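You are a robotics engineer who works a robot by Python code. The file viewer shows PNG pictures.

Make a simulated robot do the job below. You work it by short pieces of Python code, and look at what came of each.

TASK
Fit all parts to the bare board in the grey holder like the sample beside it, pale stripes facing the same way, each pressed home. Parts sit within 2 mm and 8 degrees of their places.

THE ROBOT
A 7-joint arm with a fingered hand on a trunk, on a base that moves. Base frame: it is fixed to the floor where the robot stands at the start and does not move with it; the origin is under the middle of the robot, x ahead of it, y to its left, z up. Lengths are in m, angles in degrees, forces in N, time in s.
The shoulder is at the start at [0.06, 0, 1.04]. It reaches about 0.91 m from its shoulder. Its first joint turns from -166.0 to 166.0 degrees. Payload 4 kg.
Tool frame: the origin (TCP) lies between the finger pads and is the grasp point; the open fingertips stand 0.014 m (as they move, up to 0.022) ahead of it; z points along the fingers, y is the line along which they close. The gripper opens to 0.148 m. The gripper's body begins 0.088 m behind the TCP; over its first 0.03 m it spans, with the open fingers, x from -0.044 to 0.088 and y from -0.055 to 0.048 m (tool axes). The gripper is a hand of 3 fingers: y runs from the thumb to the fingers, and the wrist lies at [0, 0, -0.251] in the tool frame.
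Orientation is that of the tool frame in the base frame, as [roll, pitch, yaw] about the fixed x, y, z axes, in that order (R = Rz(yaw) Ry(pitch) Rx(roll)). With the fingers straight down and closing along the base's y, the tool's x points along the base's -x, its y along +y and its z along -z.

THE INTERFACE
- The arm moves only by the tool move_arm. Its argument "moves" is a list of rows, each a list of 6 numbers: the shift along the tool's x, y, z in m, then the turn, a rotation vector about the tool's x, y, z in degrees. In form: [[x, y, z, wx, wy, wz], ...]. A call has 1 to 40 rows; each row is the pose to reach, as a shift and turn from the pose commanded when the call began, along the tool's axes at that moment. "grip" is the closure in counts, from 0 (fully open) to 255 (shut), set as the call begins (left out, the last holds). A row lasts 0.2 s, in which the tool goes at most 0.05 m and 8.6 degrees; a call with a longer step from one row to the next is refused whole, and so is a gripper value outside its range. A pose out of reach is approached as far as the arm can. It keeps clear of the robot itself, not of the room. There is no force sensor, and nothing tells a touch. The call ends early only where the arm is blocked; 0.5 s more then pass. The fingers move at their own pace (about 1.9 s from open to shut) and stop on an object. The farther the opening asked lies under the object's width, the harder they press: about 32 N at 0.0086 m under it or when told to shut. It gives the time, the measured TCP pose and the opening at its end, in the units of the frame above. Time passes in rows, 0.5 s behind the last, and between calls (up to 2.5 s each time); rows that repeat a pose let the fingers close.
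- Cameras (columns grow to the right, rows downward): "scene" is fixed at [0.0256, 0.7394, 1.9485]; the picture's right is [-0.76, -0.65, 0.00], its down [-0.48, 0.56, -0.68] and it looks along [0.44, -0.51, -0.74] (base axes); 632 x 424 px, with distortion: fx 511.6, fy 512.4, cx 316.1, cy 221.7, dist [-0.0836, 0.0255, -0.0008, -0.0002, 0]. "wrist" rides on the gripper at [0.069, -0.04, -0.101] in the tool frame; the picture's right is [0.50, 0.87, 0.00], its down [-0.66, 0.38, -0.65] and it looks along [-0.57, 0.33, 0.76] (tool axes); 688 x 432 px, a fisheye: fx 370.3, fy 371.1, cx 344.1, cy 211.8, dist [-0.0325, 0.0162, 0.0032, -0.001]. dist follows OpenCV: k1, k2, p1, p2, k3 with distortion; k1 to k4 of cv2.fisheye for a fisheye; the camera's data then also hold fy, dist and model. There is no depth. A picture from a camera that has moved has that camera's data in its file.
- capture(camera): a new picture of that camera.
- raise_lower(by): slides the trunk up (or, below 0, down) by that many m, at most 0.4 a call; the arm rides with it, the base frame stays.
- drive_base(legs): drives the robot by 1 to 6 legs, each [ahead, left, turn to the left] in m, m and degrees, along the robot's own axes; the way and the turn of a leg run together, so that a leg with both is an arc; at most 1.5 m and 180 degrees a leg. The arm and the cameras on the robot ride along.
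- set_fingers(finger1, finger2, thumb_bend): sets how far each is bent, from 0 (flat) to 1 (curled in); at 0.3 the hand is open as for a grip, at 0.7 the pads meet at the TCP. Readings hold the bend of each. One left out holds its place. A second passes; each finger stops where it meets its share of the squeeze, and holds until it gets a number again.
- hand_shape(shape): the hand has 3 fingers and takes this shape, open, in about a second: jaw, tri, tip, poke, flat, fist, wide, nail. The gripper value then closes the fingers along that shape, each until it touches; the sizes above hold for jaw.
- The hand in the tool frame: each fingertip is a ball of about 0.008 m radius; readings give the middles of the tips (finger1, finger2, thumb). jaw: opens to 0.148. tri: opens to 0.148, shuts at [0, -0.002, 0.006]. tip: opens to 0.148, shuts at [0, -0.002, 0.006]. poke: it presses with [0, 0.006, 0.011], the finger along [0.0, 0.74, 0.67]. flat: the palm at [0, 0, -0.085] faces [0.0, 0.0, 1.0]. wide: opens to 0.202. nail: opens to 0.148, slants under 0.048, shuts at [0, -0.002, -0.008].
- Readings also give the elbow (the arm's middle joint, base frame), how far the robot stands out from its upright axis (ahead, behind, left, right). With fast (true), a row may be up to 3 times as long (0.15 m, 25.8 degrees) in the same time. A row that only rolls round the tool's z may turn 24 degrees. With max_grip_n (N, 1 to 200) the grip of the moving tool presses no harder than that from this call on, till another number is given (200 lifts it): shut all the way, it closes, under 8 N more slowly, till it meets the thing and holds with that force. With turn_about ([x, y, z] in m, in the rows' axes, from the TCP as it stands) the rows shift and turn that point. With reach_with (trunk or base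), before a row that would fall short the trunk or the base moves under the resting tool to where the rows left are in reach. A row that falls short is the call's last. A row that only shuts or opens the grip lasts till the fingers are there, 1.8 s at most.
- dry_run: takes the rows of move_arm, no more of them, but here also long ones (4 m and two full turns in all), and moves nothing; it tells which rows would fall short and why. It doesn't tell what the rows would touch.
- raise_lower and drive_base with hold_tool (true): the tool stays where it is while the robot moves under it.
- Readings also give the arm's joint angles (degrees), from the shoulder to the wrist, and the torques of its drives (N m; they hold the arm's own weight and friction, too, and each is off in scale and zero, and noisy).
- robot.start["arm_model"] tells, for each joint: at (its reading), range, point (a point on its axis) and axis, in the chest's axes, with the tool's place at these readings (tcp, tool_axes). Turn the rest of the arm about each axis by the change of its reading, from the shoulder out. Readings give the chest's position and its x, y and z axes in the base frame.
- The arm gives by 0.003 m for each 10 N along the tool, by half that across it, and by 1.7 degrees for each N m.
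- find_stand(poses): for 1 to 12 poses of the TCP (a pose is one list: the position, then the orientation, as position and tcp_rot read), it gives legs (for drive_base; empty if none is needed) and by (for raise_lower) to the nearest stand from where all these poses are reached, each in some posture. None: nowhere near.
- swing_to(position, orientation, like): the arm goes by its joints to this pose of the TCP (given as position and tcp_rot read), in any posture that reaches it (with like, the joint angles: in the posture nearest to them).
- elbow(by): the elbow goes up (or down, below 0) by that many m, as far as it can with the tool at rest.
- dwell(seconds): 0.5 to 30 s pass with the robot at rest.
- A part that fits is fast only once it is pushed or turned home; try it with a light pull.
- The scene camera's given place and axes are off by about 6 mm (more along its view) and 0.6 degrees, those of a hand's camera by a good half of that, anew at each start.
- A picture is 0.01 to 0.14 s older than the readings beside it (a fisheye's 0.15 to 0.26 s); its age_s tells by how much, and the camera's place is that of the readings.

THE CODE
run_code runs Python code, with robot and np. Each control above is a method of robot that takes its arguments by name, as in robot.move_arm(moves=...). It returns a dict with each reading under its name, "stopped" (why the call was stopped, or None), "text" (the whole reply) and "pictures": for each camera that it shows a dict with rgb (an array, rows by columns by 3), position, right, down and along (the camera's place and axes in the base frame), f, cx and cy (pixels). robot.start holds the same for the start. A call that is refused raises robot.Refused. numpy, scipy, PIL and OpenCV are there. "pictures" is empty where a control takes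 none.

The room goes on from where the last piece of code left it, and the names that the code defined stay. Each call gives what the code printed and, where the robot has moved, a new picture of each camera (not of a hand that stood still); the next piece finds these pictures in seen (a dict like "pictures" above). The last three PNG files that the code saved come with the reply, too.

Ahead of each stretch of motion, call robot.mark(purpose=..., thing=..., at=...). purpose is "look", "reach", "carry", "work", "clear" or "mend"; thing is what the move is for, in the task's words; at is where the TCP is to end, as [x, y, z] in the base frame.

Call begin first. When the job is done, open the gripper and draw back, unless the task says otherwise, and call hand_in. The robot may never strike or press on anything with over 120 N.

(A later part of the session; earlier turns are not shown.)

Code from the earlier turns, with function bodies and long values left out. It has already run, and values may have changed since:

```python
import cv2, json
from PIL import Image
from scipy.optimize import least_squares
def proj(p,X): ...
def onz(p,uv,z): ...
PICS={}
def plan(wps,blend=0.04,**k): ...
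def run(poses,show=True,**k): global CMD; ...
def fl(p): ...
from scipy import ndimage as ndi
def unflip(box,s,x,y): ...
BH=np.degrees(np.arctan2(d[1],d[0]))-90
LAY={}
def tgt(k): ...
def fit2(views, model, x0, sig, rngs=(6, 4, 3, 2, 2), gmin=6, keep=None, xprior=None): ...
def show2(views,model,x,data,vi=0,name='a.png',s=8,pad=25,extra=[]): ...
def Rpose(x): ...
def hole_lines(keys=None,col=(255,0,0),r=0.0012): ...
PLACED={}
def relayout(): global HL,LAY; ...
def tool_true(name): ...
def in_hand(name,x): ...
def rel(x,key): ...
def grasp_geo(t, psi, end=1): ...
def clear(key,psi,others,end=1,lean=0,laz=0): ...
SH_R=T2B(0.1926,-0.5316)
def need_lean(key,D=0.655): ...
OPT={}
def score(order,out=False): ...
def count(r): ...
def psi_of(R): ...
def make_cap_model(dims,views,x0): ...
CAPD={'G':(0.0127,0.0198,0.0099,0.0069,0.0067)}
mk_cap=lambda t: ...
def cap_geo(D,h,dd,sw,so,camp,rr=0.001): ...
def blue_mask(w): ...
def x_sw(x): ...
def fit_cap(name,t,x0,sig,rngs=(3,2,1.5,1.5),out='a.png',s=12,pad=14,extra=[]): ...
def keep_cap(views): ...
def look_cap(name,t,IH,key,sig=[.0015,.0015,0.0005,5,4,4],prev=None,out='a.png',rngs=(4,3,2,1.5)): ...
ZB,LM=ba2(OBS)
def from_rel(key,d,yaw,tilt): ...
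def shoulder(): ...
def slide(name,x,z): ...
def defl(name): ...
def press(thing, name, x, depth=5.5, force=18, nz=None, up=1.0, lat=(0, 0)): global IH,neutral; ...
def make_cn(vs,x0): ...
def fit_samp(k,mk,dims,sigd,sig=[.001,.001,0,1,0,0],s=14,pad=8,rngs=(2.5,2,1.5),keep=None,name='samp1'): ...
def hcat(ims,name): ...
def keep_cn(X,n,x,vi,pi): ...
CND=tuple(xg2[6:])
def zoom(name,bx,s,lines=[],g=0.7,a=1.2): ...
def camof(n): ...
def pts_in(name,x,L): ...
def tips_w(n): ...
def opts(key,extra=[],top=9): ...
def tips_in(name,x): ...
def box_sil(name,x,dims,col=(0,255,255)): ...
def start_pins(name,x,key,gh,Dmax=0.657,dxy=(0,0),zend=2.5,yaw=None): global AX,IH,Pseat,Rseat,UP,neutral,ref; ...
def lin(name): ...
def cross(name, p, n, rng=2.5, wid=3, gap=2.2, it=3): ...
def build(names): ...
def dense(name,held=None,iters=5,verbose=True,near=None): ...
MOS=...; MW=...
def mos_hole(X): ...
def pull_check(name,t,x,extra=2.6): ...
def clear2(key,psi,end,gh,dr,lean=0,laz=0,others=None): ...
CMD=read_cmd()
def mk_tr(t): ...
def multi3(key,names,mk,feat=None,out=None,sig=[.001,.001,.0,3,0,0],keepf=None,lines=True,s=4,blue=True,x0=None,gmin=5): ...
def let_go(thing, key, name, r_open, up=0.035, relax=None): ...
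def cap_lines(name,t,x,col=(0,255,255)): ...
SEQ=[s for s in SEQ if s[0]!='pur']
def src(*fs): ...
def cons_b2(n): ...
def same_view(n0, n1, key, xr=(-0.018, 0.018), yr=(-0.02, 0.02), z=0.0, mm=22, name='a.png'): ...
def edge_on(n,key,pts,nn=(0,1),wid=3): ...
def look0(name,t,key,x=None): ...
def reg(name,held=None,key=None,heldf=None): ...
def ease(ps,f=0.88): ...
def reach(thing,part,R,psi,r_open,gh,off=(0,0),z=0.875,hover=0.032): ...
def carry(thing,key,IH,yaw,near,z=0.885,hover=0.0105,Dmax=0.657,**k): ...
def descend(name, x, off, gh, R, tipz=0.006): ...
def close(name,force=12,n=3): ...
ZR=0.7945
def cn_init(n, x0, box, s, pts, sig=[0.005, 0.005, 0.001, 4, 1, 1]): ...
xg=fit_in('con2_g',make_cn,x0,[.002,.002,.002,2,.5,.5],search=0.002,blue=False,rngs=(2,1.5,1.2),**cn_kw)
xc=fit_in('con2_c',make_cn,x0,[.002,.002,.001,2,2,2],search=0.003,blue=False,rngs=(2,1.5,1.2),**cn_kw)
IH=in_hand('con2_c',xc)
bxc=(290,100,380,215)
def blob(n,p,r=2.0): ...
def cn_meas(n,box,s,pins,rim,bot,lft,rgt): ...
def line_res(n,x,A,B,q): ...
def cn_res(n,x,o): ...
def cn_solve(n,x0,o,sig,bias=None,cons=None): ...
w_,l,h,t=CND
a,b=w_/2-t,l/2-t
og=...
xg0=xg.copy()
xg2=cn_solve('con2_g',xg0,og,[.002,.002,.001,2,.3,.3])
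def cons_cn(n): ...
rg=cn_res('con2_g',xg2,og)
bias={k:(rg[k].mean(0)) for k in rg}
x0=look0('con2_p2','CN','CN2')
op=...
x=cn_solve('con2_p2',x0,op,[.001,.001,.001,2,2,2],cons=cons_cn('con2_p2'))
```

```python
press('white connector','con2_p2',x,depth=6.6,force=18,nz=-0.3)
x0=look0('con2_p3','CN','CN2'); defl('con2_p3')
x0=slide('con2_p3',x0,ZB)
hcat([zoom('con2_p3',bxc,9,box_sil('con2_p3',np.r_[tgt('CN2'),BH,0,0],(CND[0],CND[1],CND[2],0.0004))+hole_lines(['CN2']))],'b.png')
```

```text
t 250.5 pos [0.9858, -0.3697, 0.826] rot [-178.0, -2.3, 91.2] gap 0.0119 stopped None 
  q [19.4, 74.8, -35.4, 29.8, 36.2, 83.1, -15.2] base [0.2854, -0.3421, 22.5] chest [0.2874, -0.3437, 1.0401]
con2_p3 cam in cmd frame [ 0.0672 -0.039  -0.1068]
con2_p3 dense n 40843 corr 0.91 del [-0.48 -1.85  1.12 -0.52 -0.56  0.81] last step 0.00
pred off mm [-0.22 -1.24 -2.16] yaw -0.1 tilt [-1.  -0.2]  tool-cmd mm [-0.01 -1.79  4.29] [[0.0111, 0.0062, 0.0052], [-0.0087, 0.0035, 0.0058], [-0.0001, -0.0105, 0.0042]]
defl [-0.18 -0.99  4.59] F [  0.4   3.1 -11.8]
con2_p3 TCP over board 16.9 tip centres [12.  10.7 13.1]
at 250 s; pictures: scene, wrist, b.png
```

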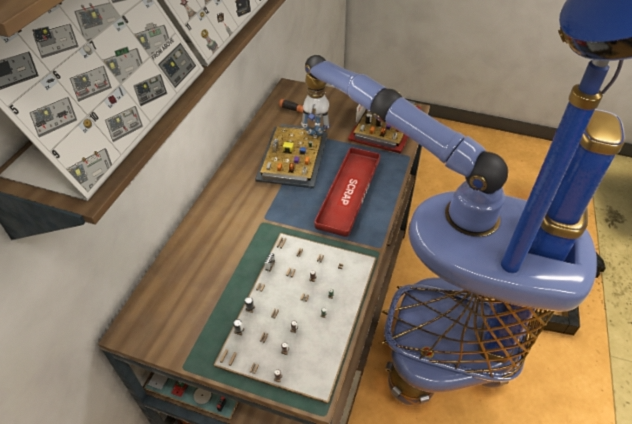

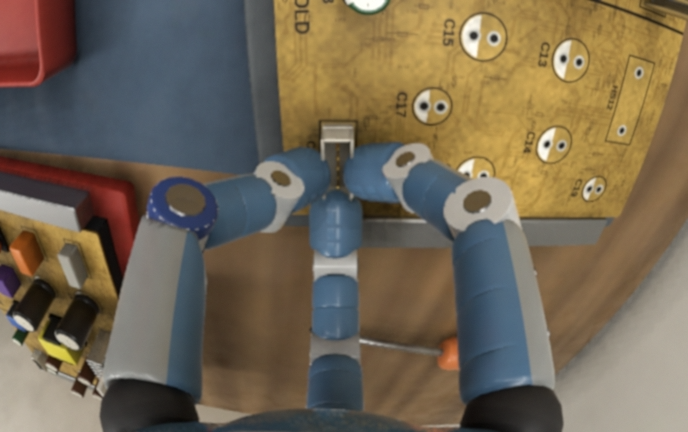

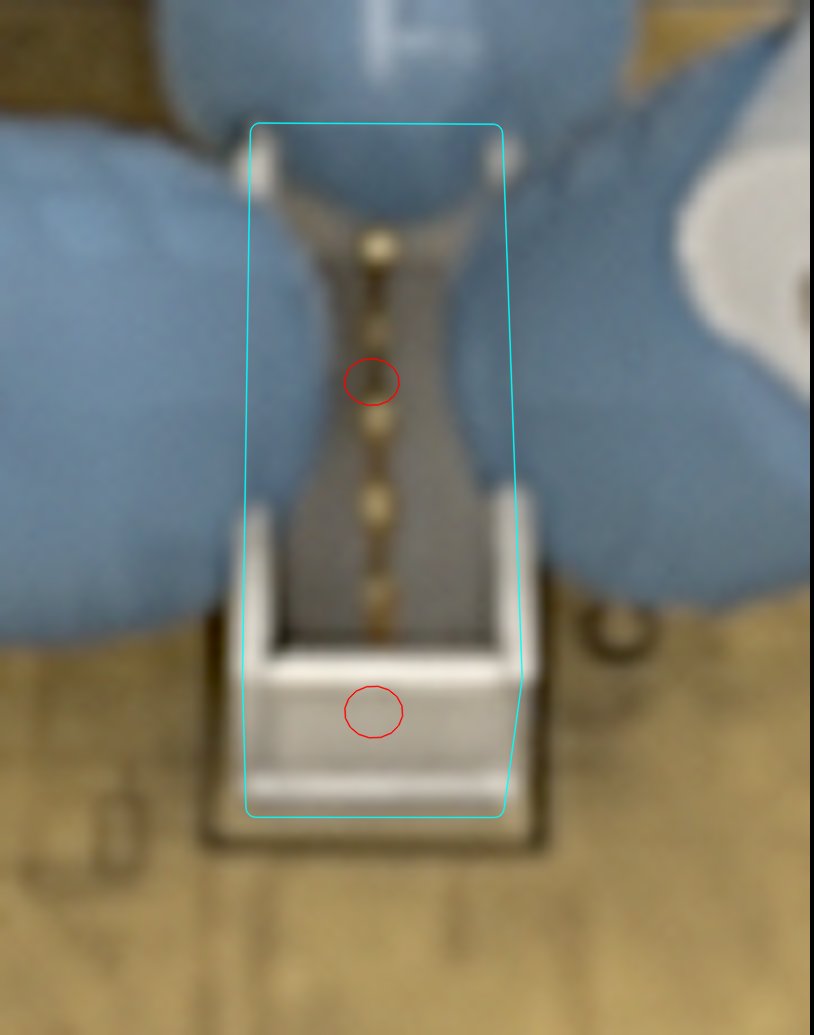

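```python
op=cn_meas('con2_p3',bxc,9,{0:(378,246),1:(377,328),2:(377,418),3:(377,506),4:(378,597)},[(320,652),(450,652)],[(285,800),(480,800)],[(270,560),(270,620)],[(497,540),(498,620)])
xs_=np.r_[tgt('CN2'),BH,0,0]
x=cn_solve('con2_p3',xs_,op,[.001,.001,.003,2,3,3]); print(rel(x,'CN2'))
x=cn_solve('con2_p3',xs_,op,[.001,.001,.003,2,3,3],bias=bias); print(rel(x,'CN2'))
x=cn_solve('con2_p3',xs_,op,[.001,.001,.00001,2,.01,.01]); print(rel(x,'CN2'))
```

```text
con2_p3 [ 0.9829 -0.3628  0.8052 30.9228 -1.6771 -0.9384] sd [0.36 0.42 0.75] [0.5 1.  1.5] {'pins': [[0.1, -0.2], [-0.5, -0.5], [0.1, -0.5], [0.5, -0.6], [0.2, -0.4]], 'rim': [0.1, 0.1], 'bot': [0.7, 1.0], 'l': [0.5, 0.4], 'r': [-0.5, -0.6]}
tips in part [[10.6, -1.0, 14.8], [-1.6, -16.8, 12.9], [-9.4, -2.5, 15.8]]
off mm [-0.21 -2.19 -2.81] yaw -0.4 tilt [-1.9  0.1]
con2_p3 [ 0.9829 -0.3626  0.8061 30.9728 -2.4534 -1.5878] sd [0.36 0.42 0.74] [0.5 1.  1.5] {'pins': [[0.0, -0.8], [-0.5, -1.0], [0.1, -0.8], [0.4, -0.7], [0.2, -0.4]], 'rim': [0.4, 0.4], 'bot': [0.5, 0.8], 'l': [0.4, 0.3], 'r': [-0.4, -0.5]}
tips in part [[10.6, -1.4, 13.8], [-1.6, -17.1, 11.8], [-9.5, -3.0, 14.9]]
off mm [-0.15 -1.98 -1.94] yaw -0.3 tilt [-2.9 -0.1]
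con2_p3 [ 0.982  -0.3611  0.808  30.9184 -0.0004 -0.0002] sd [0.06 0.06 0.01] [0.5 0.  0. ] {'pins': [[0.0, -0.4], [-0.5, -0.8], [0.1, -0.8], [0.4, -0.7], [0.2, -0.5]], 'rim': [-0.2, -0.1], 'bot': [1.9, 2.2], 'l': [0.1, 0.0], 'r': [-0.1, -0.2]}
tips in part [[10.5, -2.4, 12.0], [-1.6, -18.3, 10.7], [-9.5, -4.0, 13.1]]
off mm [-0.11 -0.25 -0.  ] yaw -0.4 tilt [-0.  0.]
at 250 s; pictures: none, as the robot has not moved
```

```python
rose,n=pull_check('con2_p3','CN',xs_,extra=2.2)
for m_ in('con2_p3',n): print(m_,edge_on(m_,'CN2',np.array([[-.002,b,h],[.002,b,h],[-.003,l/2-.0008,0],[.003,l/2-.0008,0]]),wid=2))
same_view('con2_p3',n,'CN2',xr=(-0.014,0.014),yr=(-0.022,0.018))
```

```text
con2_p3u cam in cmd frame [ 0.0676 -0.0383 -0.0999]
con2_p3u dense n 40822 corr 0.91 del [-0.59 -1.22  0.44 -1.4  -0.21  0.04] last step 0.00
rose 0.66
defl [ 0.02 -0.48 -1.54] F [-0.8  3.1  0.8]
con2_p3u TCP over board 17.6 tip centres [12.6 11.3 13.8]
con2_p3 [[-2.0, 11.9], [2.0, 11.9], [-3.0, 11.91], [3.0, 11.95]]
con2_p3u [[-2.0, 11.86], [2.0, 11.93], [-2.99, 12.64], [3.0, 12.64]]
at 251 s; pictures: scene, wrist, a.png
```

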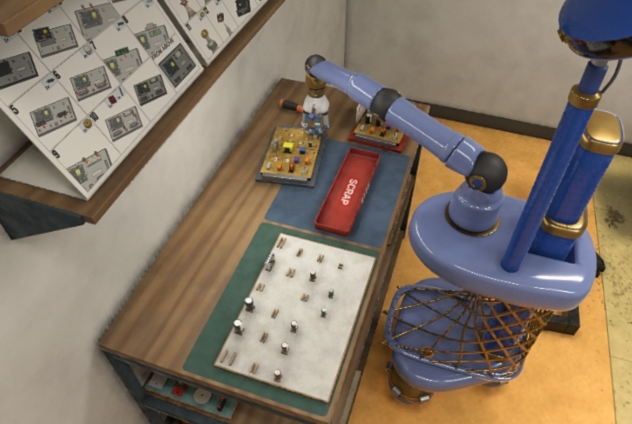

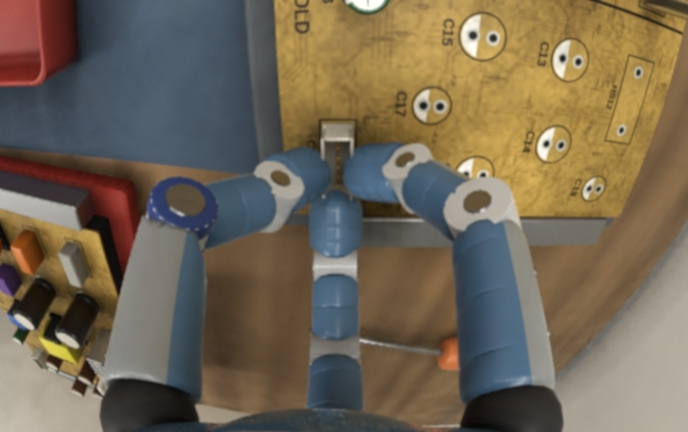

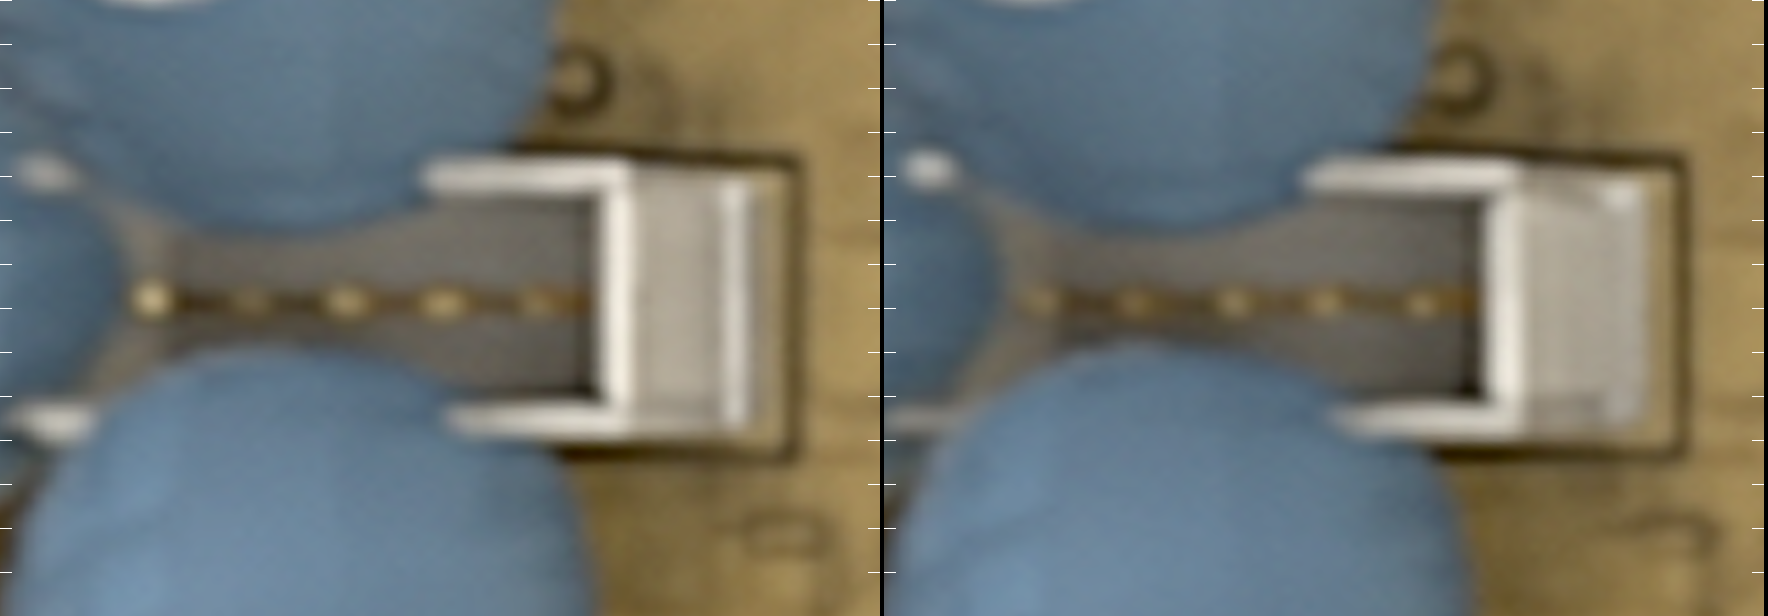

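```python
def release(thing,r_open,up=0.035):
    P=CMD[0]+[0,0,up]; robot.mark(purpose='clear',thing=thing,at=fl(P))
    return run([(CMD[0].copy(),CMD[1].copy())]+ease(plan([(P,CMD[1])],step=0.025,first=0.3,lastf=0.5)),grip=count(r_open))
m_=let_go('white connector','CN2','con2_p3',0.020,up=0.035,relax=n); print((tool_true(m_)[0]-CMD[0])*1e3)
xx=multi3('CN2',[m_],make_cn,out='a.png',s=10,keepf=keep_cn)
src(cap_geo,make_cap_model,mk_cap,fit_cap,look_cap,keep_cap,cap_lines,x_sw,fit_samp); print(CAPD)
for k in('B_c','G_mid','B_d','B_a','B_b','G_far','K_near','K_far','HS_b'): print(k,{kk[1]:((v[:2]-LAY[k])*1e3).round(1).tolist() for kk,v in HL.items() if kk[0]==k})
```

```text
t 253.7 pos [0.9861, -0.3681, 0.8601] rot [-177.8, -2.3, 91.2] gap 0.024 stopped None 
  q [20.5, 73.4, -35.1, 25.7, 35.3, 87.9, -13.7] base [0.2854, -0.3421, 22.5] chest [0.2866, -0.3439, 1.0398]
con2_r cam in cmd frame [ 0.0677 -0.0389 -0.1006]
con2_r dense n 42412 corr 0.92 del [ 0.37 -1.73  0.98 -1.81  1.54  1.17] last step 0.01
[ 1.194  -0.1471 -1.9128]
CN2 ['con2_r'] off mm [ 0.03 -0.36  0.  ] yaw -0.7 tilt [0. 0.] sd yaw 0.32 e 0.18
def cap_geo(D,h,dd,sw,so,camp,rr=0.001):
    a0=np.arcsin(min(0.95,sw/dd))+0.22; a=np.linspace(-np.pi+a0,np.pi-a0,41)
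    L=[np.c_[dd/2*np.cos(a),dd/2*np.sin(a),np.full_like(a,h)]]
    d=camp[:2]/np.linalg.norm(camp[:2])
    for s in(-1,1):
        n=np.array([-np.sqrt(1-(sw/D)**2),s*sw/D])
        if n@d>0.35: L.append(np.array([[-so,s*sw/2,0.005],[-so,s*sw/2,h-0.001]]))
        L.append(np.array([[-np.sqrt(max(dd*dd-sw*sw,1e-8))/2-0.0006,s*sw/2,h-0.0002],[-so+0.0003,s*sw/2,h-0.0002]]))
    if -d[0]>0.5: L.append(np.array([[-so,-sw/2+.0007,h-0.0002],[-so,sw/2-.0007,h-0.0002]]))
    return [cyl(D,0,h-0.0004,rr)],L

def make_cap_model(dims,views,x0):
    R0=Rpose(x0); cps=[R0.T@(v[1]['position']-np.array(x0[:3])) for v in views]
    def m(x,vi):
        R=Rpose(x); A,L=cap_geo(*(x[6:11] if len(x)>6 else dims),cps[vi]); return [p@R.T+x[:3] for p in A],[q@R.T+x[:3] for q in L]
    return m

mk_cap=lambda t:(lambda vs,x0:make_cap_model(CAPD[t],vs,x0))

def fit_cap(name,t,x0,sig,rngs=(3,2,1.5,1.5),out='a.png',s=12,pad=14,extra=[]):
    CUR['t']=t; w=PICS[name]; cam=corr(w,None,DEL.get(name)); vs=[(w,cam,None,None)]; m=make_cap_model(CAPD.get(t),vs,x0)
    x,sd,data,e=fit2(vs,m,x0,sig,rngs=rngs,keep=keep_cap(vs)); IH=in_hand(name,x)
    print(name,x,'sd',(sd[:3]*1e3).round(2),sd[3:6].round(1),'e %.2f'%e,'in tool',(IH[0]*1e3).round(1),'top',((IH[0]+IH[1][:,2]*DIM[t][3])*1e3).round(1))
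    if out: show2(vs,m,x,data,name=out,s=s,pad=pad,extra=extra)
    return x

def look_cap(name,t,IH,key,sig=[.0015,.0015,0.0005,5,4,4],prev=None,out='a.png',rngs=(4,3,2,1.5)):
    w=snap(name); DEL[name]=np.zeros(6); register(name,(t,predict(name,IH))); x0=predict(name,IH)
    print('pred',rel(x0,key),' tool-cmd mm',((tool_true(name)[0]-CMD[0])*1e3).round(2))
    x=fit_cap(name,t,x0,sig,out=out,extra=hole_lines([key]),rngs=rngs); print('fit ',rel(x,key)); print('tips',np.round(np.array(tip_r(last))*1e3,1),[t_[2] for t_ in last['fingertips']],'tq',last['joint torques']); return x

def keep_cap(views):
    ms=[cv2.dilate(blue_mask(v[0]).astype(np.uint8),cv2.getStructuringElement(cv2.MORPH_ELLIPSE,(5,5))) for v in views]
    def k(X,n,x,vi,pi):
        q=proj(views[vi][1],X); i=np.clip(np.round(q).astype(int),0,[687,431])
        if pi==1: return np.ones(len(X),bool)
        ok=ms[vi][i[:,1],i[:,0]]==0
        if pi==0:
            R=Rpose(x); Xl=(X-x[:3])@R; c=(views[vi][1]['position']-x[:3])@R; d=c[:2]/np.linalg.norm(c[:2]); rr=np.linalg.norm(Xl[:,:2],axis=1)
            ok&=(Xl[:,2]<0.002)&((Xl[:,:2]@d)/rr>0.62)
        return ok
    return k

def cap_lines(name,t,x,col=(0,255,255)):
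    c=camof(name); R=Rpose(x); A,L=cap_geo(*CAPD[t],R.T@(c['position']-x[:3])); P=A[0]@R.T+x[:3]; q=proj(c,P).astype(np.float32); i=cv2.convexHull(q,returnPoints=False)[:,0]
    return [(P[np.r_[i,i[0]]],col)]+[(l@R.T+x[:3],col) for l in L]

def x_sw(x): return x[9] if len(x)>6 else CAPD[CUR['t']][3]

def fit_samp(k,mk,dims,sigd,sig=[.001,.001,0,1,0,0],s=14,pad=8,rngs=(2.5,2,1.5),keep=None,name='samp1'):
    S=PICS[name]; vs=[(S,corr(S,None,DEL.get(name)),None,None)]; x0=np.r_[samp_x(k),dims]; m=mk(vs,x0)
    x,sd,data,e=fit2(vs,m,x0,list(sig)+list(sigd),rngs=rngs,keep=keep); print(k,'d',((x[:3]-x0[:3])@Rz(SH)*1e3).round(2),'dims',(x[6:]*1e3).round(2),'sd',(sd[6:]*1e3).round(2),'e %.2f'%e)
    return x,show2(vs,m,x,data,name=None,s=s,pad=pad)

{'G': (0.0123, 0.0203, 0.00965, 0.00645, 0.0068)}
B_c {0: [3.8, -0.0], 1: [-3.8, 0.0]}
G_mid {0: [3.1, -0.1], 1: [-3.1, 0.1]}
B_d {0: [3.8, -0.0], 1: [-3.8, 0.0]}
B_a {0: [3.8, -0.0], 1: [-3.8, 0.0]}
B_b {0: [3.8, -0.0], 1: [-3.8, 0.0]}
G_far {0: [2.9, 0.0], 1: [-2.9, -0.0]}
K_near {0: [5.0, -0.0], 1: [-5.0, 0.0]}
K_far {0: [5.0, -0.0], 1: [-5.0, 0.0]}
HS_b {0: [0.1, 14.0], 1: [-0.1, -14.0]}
at 254 s; pictures: scene, wrist, a.png
```

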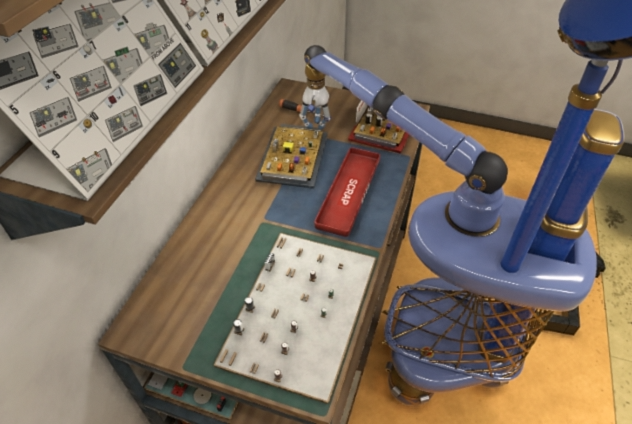

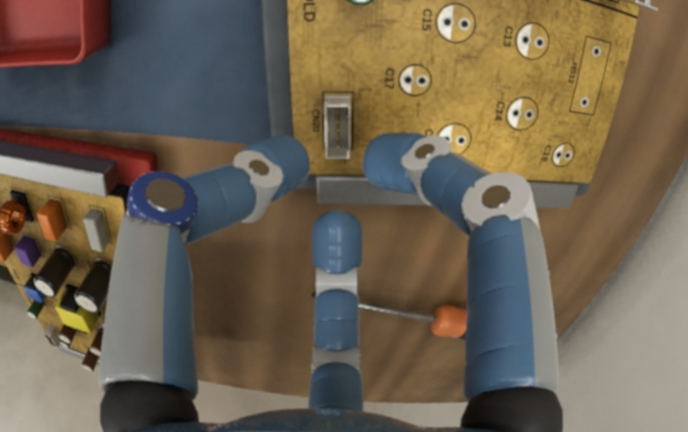

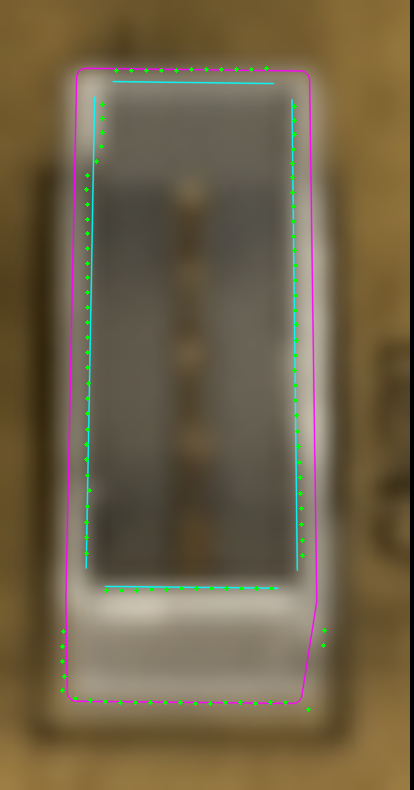

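```python
print([k for k in PICS if k.startswith('G1')])
for n in [k for k in PICS if k.startswith('G1')]: print(n,round(psi_of(PICS[n]['cmd'][1])),PICS[n]['read']['fingertips'])
ns=[k for k in PICS if k.startswith('G1')]
hcat([zoom(n,(295,110,380,220),5) for n in (ns[0],ns[2],ns[3],ns[-1])],'a.png')
im=np.clip(128+MOS*200,0,255).astype(np.uint8); Image.fromarray(im).resize((im.shape[1]*3//2,im.shape[0]*3//2)).save('b.png')
for k in('B_c','G_mid','B_d'): opts(k,top=7)
```

```text
['G1_h', 'G1_g', 'G1_c', 'G1_p', 'G1_p2', 'G1_p3', 'G1_p4', 'G1_r']
G1_h -8 [[0.0176, 0.0096, 0.006], [-0.0177, 0.0101, 0.0054], [-0.0005, -0.0213, 0.0061]]
G1_g -9 [[0.0176, 0.0096, 0.006], [-0.0177, 0.0101, 0.0054], [-0.0005, -0.0213, 0.0061]]
G1_c -9 [[0.0084, 0.0043, 0.0056], [-0.0092, 0.0052, 0.0054], [0.0006, -0.013, 0.0051]]
G1_p 1 [[0.0084, 0.0043, 0.0056], [-0.0092, 0.0052, 0.0054], [0.0001, -0.0123, 0.0046]]
G1_p2 1 [[0.0083, 0.0051, 0.0048], [-0.0092, 0.0052, 0.0054], [0.0006, -0.0119, 0.0046]]
G1_p3 1 [[0.0083, 0.0051, 0.0048], [-0.0092, 0.0052, 0.0054], [0.0006, -0.0119, 0.0046]]
G1_p4 1 [[0.0083, 0.0051, 0.0048], [-0.0092, 0.0052, 0.0054], [0.0006, -0.0119, 0.0046]]
G1_r 1 [[0.0179, 0.0111, 0.0051], [-0.0187, 0.0093, 0.0061], [-0.0006, -0.0209, 0.0067]]
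B_c 14.1 -145 -145 1 BLUE
B_c 13.5 -140 -140 1 G_near
B_c 13.1 -150 -150 1 BLUE
B_c 12.3 -155 -155 1 BLUE
B_c 11.8 -160 -160 1 BLUE
B_c 11.7 -165 -165 1 BLUE
B_c 11.2 -135 -135 1 YEL
G_mid 12.8 -120 -120 1 CN2
G_mid 12.4 -125 -125 1 G_near
G_mid 11.3 -115 -115 1 CN2
G_mid 10.9 -130 -130 1 G_near
G_mid 9.8 -135 -135 1 G_near
G_mid 9.6 -110 -110 1 CN2
G_mid 9.0 -140 -140 1 G_near
B_d 32.5 -155 -155 1 CN2
B_d 32.4 -150 -150 1 CN2
B_d 32.0 -35 -35 1 CN2
B_d 31.4 -40 -40 1 CN2
B_d 30.7 -145 -145 1 CN2
B_d 30.3 -160 -160 1 CN2
B_d 29.8 -45 -45 1 CN2
at 254 s; pictures: a.png, b.png
```

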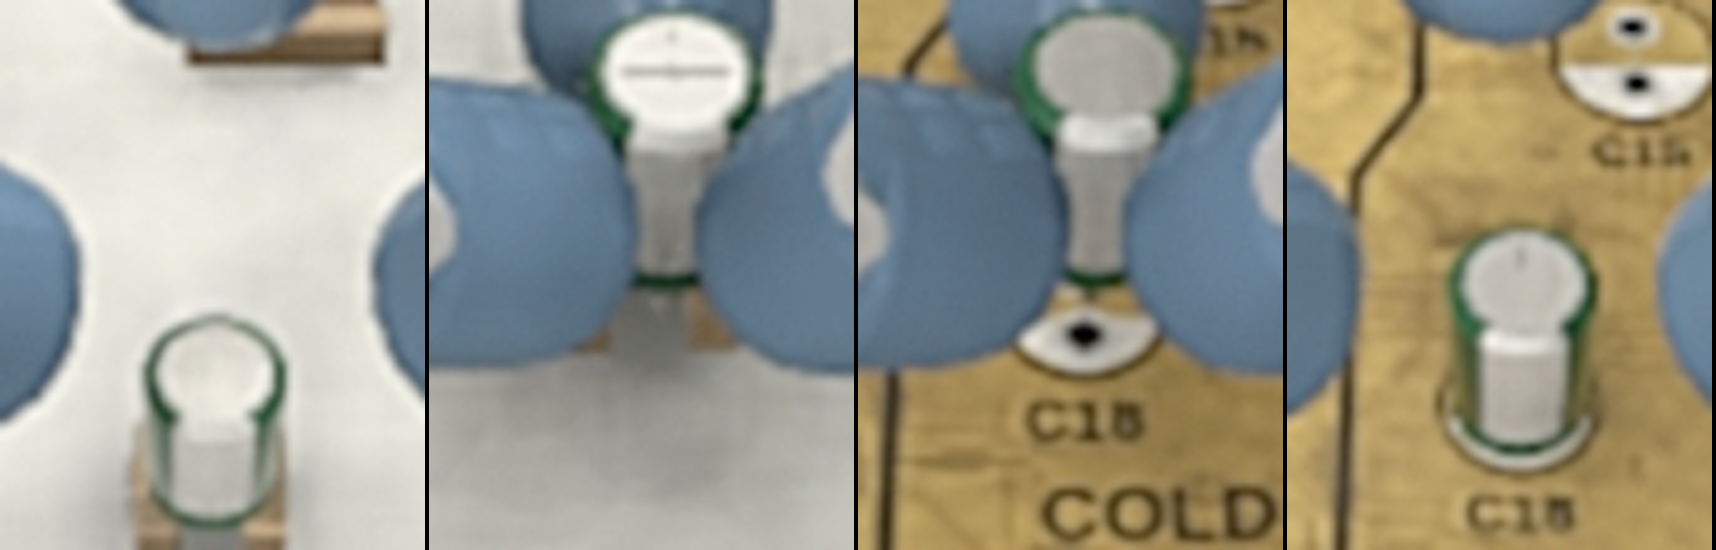

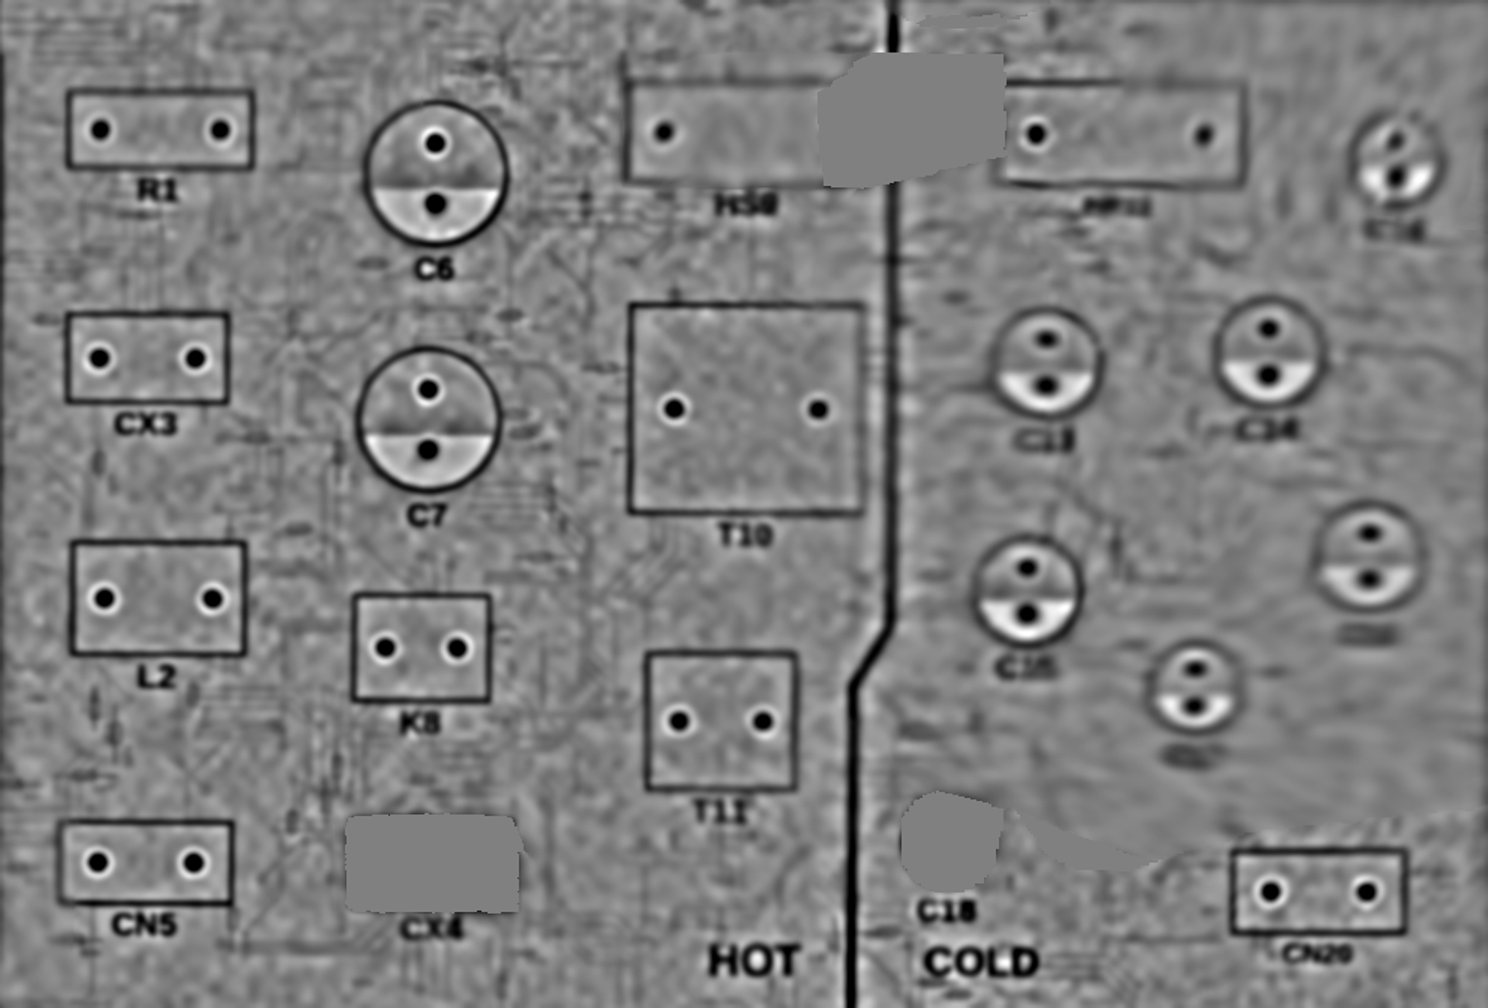

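```python
MOS0,MW0=MOS.copy(),MW.copy()
NEW=['yel_rt','pur2_c','pur2_r','blue_p','blue_p3','blue_r','con2_p','con2_p2','con2_r']
def rebuild(names,rounds=2):
    global MOS,MW
    for it in range(rounds+1):
        M1,W1=build(names); MW=MW0+W1; MOS=((MOS0*MW0+M1*W1)/(MW+1e-9)).astype(np.float32)
        if it<rounds:
            for n in names: dense(n,None,iters=3,verbose=(it==rounds-1))
def relay(keys,apply=True):
    for k in keys:
        hs=[mos_hole(HL[(k,i)]) for i in(0,1)]
        if hs[0] is None or hs[1] is None: print(k,'no'); continue
        c=(hs[0]+hs[1])/2; d=hs[0]-hs[1]; print(k,'shift mm',((c-LAY[k])*1e3).round(2),'pitch',(d*1e3).round(2))
        if apply:
            LAY[k]=c
            for i in(0,1): HL[(k,i)]=np.r_[hs[i],0]
rebuild(NEW)
REST=['B_c','G_mid','B_d','HS_b','G_far','B_a','K_near','B_b','K_far']
relay(REST)
im=np.clip(128+MOS*200,0,255).astype(np.uint8); Image.fromarray(im).resize((im.shape[1]*3//2,im.shape[0]*3//2)).save('b.png')
hcat([zoom('con2_h',(140,30,250,130),6),zoom('con2_g',(110,60,220,160),6),zoom('blue_h',(170,250,260,350),6)],'a.png')
```

```text
yel_rt dense n 66302 corr 0.93 del [ 0.01 -0.62 -0.32  0.75 -1.75 -0.68] last step 0.06
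pur2_c dense n 67880 corr 0.97 del [-1.27  2.68 -2.58  3.22  0.57 -1.21] last step 0.06
pur2_r dense n 60462 corr 0.96 del [-1.63 -0.03  0.94  0.74 -0.59 -0.01] last step 0.07
blue_p dense n 46571 corr 0.98 del [-0.32 -1.21 -0.01  1.01 -0.57 -0.12] last step 0.03
blue_p3 dense n 47154 corr 0.98 del [-1.42 -0.4  -0.73  1.97  0.05  0.87] last step 0.04
blue_r dense n 52041 corr 0.97 del [-2.36 -3.89  4.47 -0.06 -0.47 -1.43] last step 0.06
con2_p dense n 44724 corr 0.99 del [-0.65 -1.14 -1.13 -0.67 -0.77  0.33] last step 0.02
con2_p2 dense n 44466 corr 1.00 del [-0.34  0.48 -1.53 -1.62  0.05  0.85] last step 0.05
con2_r dense n 46026 corr 0.99 del [ 0.49 -1.83  0.85 -2.75  0.81  0.76] last step 0.10
B_c shift mm [0.03 0.01] pitch [ 7.71 -0.06]
G_mid shift mm [-0.04  0.05] pitch [ 6.24 -0.06]
B_d shift mm [-0.03 -0.02] pitch [ 7.74 -0.04]
HS_b shift mm [-0.02 -0.02] pitch [ 0.17 27.99]
G_far shift mm [-0.22 -0.03] pitch [ 6.16 -0.03]
B_a shift mm [-0.06 -0.03] pitch [ 7.72 -0.07]
K_near shift mm [-0.02 -0.02] pitch [10.08 -0.09]
B_b shift mm [-0.02 -0.  ] pitch [ 7.73 -0.03]
K_far shift mm [0. 0.] pitch [10.07 -0.01]
at 254 s; pictures: b.png, a.png
```

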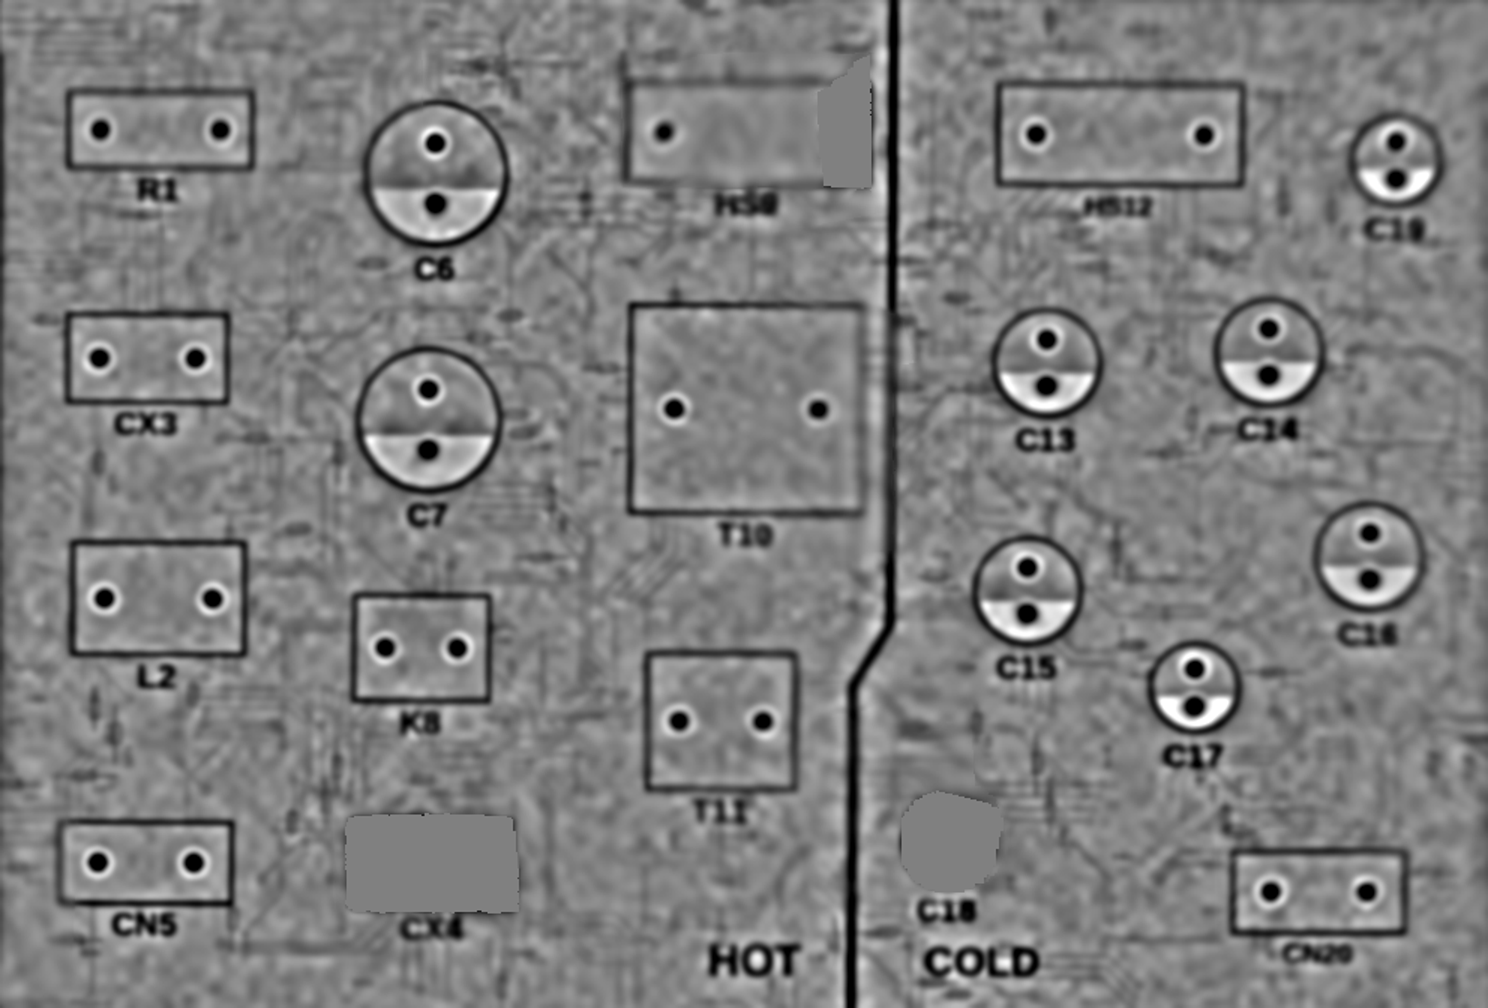

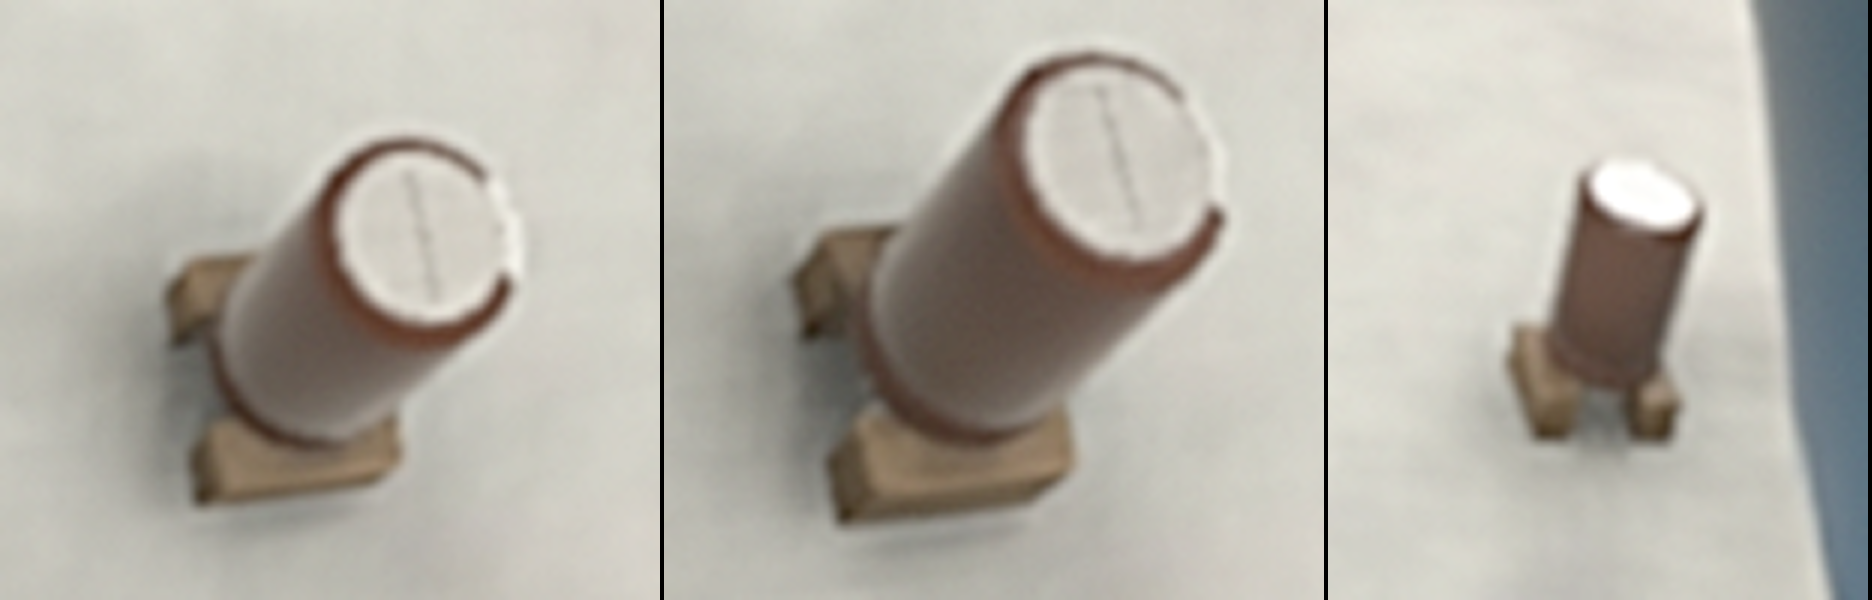

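```python
def room(key,extra=[],others=None):
    o=[]
    for nm,psi,end,cl in OPT[key]:
        ks=[k for k in (others or list(PLACED))+extra if k in cl]; k=min(ks,key=lambda k:cl[k]); o.append((psi,round(float(cl[k])*1e3,1),k))
    print(key,' '.join('%d:%.0f'%(p,c) for p,c,k in o if c>1))
room('B_c'); room('G_mid',['B_c']); room('B_d',['B_c','G_mid']); room('G_far',['B_c','G_mid','B_d','HS_b']); room('B_a',['B_c','G_mid','B_d','HS_b','G_far']); room('K_near',['B_a']); room('B_b',['B_c','G_mid','B_d','HS_b','G_far','B_a']); room('K_far',['K_near'])
def keep_free(vs):
    ms=[cv2.dilate(blue_mask(v[0]).astype(np.uint8),cv2.getStructuringElement(cv2.MORPH_ELLIPSE,(5,5))) for v in vs]
    def k(X,n,x,vi,pi):
        q=proj(vs[vi][1],X); i=np.clip(np.round(q).astype(int),0,[687,431]); ok_=ms[vi][i[:,1],i[:,0]]==0
        if pi==0:
            Xl=(X-x[:3])@Rpose(x); ok_&=~((Xl[:,0]<-0.003)&(abs(Xl[:,1])<0.36*np.hypot(Xl[:,0],Xl[:,1])*1.7)&(Xl[:,2]>0.003))
        return ok_
    return k
dB=np.array([0.015,0.0255,0.0119,0.0078,0.0082]); ims=[]
for n,bx_,p in(('con2_h',(140,30,250,130),(422,238)),('con2_g',(110,60,220,160),(1120-664,163))):
    X=onz(camof(n),unflip(bx_,6,*p),ZR+0.0255)[0]; x0=np.r_[X[:2],ZR,22,0,0,dB]; vs=[(PICS[n],camof(n),None,None)]; m=make_cap_model(None,vs,x0)
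    x,sd,data,e=fit2(vs,m,x0,[.002,.002,.0001,3,.05,.05,.0005,.001,.0005,.0005,.0005],rngs=(2.5,2,1.5),keep=keep_free(vs)); print(n,x[:6],(x[6:]*1e3).round(2),e); ims.append(show2(vs,m,x,data,name=None,s=9,pad=8))
hcat(ims,'a.png')
```

```text
B_c -180:7 -175:8 -170:11 -165:12 -160:12 -155:12 -150:13 -145:14 -140:14 -135:11 -130:8 -125:6 -120:3 -115:1 -65:3 -60:6 -55:8 -50:7 -45:6 -40:6 -35:7 -30:8 -25:9
G_mid -175:2 -170:2 -165:3 -160:5 -155:6 -150:8 -145:8 -140:8 -135:6 -130:4 -125:2 -55:2 -50:4 -45:4 -40:2
B_d -180:9 -175:7 -170:6 -165:4 -160:3 -155:2 -150:2 -145:1 -140:1 -135:2 -130:2 -125:4 -120:5 -115:6 -110:8 -105:10 -100:11 -95:13 -90:15 -85:16 -80:14 -75:11 -70:9 -65:7 -60:6 -55:6 -50:4 -45:2
G_far -155:2 -150:4 -145:6 -140:8 -135:9 -130:11 -125:10 -120:7 -115:5 -110:2 -30:3 -25:5
B_a -120:2
K_near -180:9 -175:9 -170:10 -165:9 -160:7 -155:5 -150:4 -145:3 -140:2 -135:2 -130:1 -125:1 -120:1 -115:1 -110:1 -105:2 -100:2 -95:3 -90:4 -85:4 -80:6 -75:7 -70:7 -65:8 -60:8 -55:9 -50:10 -45:8 -40:6 -35:5 -30:4 -25:3
B_b -90:3
K_far -180:2 -175:5 -170:7 -165:5 -160:4 -155:4 -150:4 -145:5 -140:4 -135:1 -60:3 -55:6 -50:8 -45:9 -40:8 -35:8 -30:8 -25:7
con2_h [ 0.5196  0.2613  0.7945 21.7072 -0.0015  0.0049] [15.62 24.77 11.9   6.69  8.2 ] 0.11672990592916559
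con2_g [ 0.5194  0.2627  0.7945 21.7695 -0.001   0.0113] [15.56 24.35 11.81  6.71  8.2 ] 0.14767471904773619
at 254 s; pictures: a.png
```

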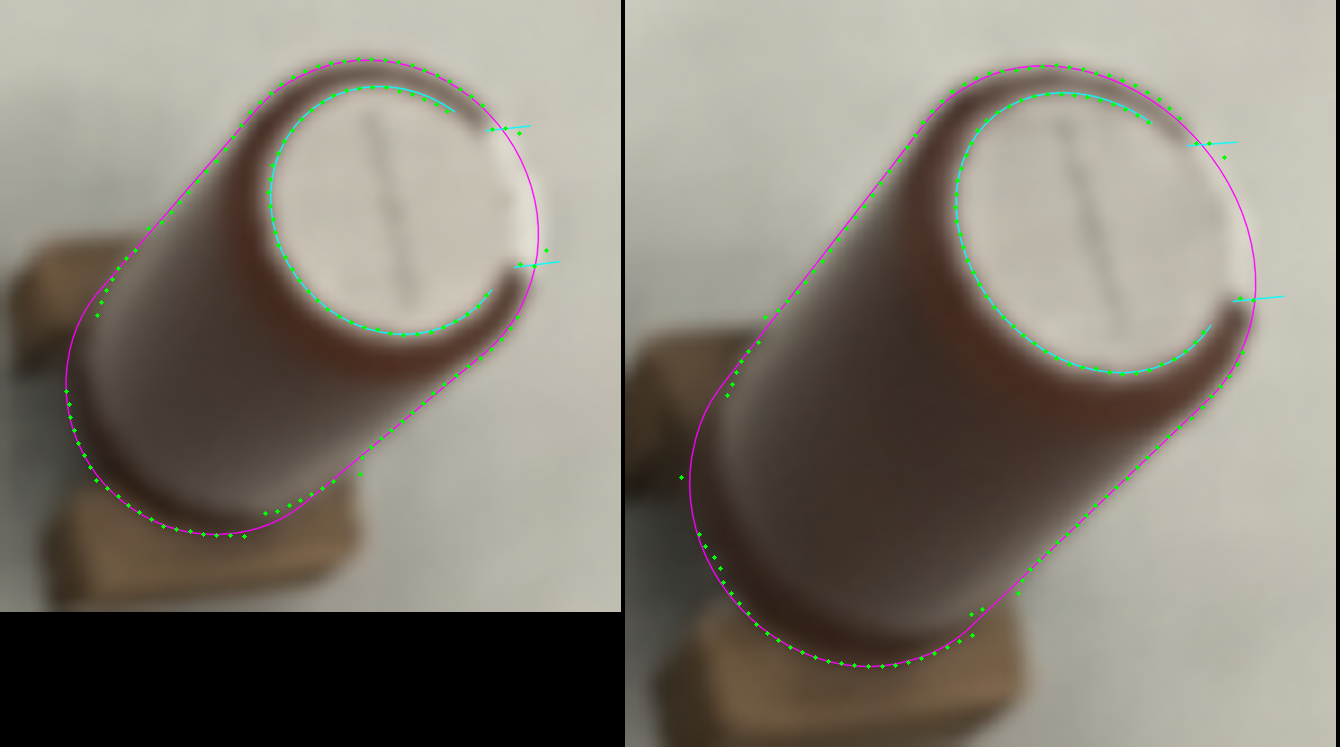

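```python
CAPD['B']=(0.0155,0.0246,0.01185,0.0067,0.0083)
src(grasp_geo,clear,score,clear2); print(SH_R,shoulder())
print({k:np.round(need_lean(k),1).tolist() for k in REST})
print(len(OPT['B_a']),OPT['B_a'][0])
hcat([zoom('con2_h',(450,75,560,185),7),zoom('con2_g',(470,110,580,230),7)],'a.png')
```

```text
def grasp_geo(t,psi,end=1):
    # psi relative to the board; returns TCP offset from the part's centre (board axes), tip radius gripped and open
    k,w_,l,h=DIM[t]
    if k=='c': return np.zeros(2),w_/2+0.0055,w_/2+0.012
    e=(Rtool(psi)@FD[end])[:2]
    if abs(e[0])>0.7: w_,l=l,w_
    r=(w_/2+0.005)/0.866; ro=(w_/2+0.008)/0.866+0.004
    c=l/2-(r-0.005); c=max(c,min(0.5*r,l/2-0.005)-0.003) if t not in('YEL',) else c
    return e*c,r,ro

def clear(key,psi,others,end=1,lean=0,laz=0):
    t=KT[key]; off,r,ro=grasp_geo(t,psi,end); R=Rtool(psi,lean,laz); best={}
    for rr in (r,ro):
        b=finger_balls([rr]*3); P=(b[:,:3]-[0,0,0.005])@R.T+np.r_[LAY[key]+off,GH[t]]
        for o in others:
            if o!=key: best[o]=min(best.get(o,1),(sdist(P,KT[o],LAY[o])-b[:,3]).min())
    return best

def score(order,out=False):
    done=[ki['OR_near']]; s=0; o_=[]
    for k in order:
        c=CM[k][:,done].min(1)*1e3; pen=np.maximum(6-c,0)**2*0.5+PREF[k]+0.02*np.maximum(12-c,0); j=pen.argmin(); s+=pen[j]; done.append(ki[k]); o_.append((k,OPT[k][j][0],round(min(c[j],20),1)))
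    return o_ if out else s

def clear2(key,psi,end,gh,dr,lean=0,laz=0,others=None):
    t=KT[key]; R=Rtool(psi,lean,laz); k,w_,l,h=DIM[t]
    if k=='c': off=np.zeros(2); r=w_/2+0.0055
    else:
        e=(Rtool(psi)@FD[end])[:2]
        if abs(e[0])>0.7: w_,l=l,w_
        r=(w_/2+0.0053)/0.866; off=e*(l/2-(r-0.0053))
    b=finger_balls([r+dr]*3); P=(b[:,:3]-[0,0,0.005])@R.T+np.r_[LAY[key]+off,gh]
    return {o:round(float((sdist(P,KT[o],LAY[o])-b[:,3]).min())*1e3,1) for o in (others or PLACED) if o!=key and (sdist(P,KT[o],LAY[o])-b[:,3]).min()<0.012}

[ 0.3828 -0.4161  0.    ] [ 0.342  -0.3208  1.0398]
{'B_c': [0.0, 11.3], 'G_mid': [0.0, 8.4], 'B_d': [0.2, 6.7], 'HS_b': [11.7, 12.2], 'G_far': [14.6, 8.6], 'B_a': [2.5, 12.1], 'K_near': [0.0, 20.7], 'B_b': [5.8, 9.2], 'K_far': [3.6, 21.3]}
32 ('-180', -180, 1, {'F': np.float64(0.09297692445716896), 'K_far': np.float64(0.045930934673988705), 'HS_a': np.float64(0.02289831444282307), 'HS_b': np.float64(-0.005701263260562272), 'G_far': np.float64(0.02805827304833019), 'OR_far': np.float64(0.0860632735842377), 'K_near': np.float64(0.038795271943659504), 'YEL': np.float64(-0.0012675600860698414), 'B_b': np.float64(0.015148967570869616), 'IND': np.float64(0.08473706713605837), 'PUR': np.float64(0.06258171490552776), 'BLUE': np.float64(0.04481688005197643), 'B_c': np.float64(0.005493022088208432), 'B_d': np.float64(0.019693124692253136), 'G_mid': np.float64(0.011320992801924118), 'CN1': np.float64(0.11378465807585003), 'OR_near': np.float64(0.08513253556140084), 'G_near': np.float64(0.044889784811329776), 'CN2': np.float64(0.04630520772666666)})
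at 254 s; pictures: a.png
```

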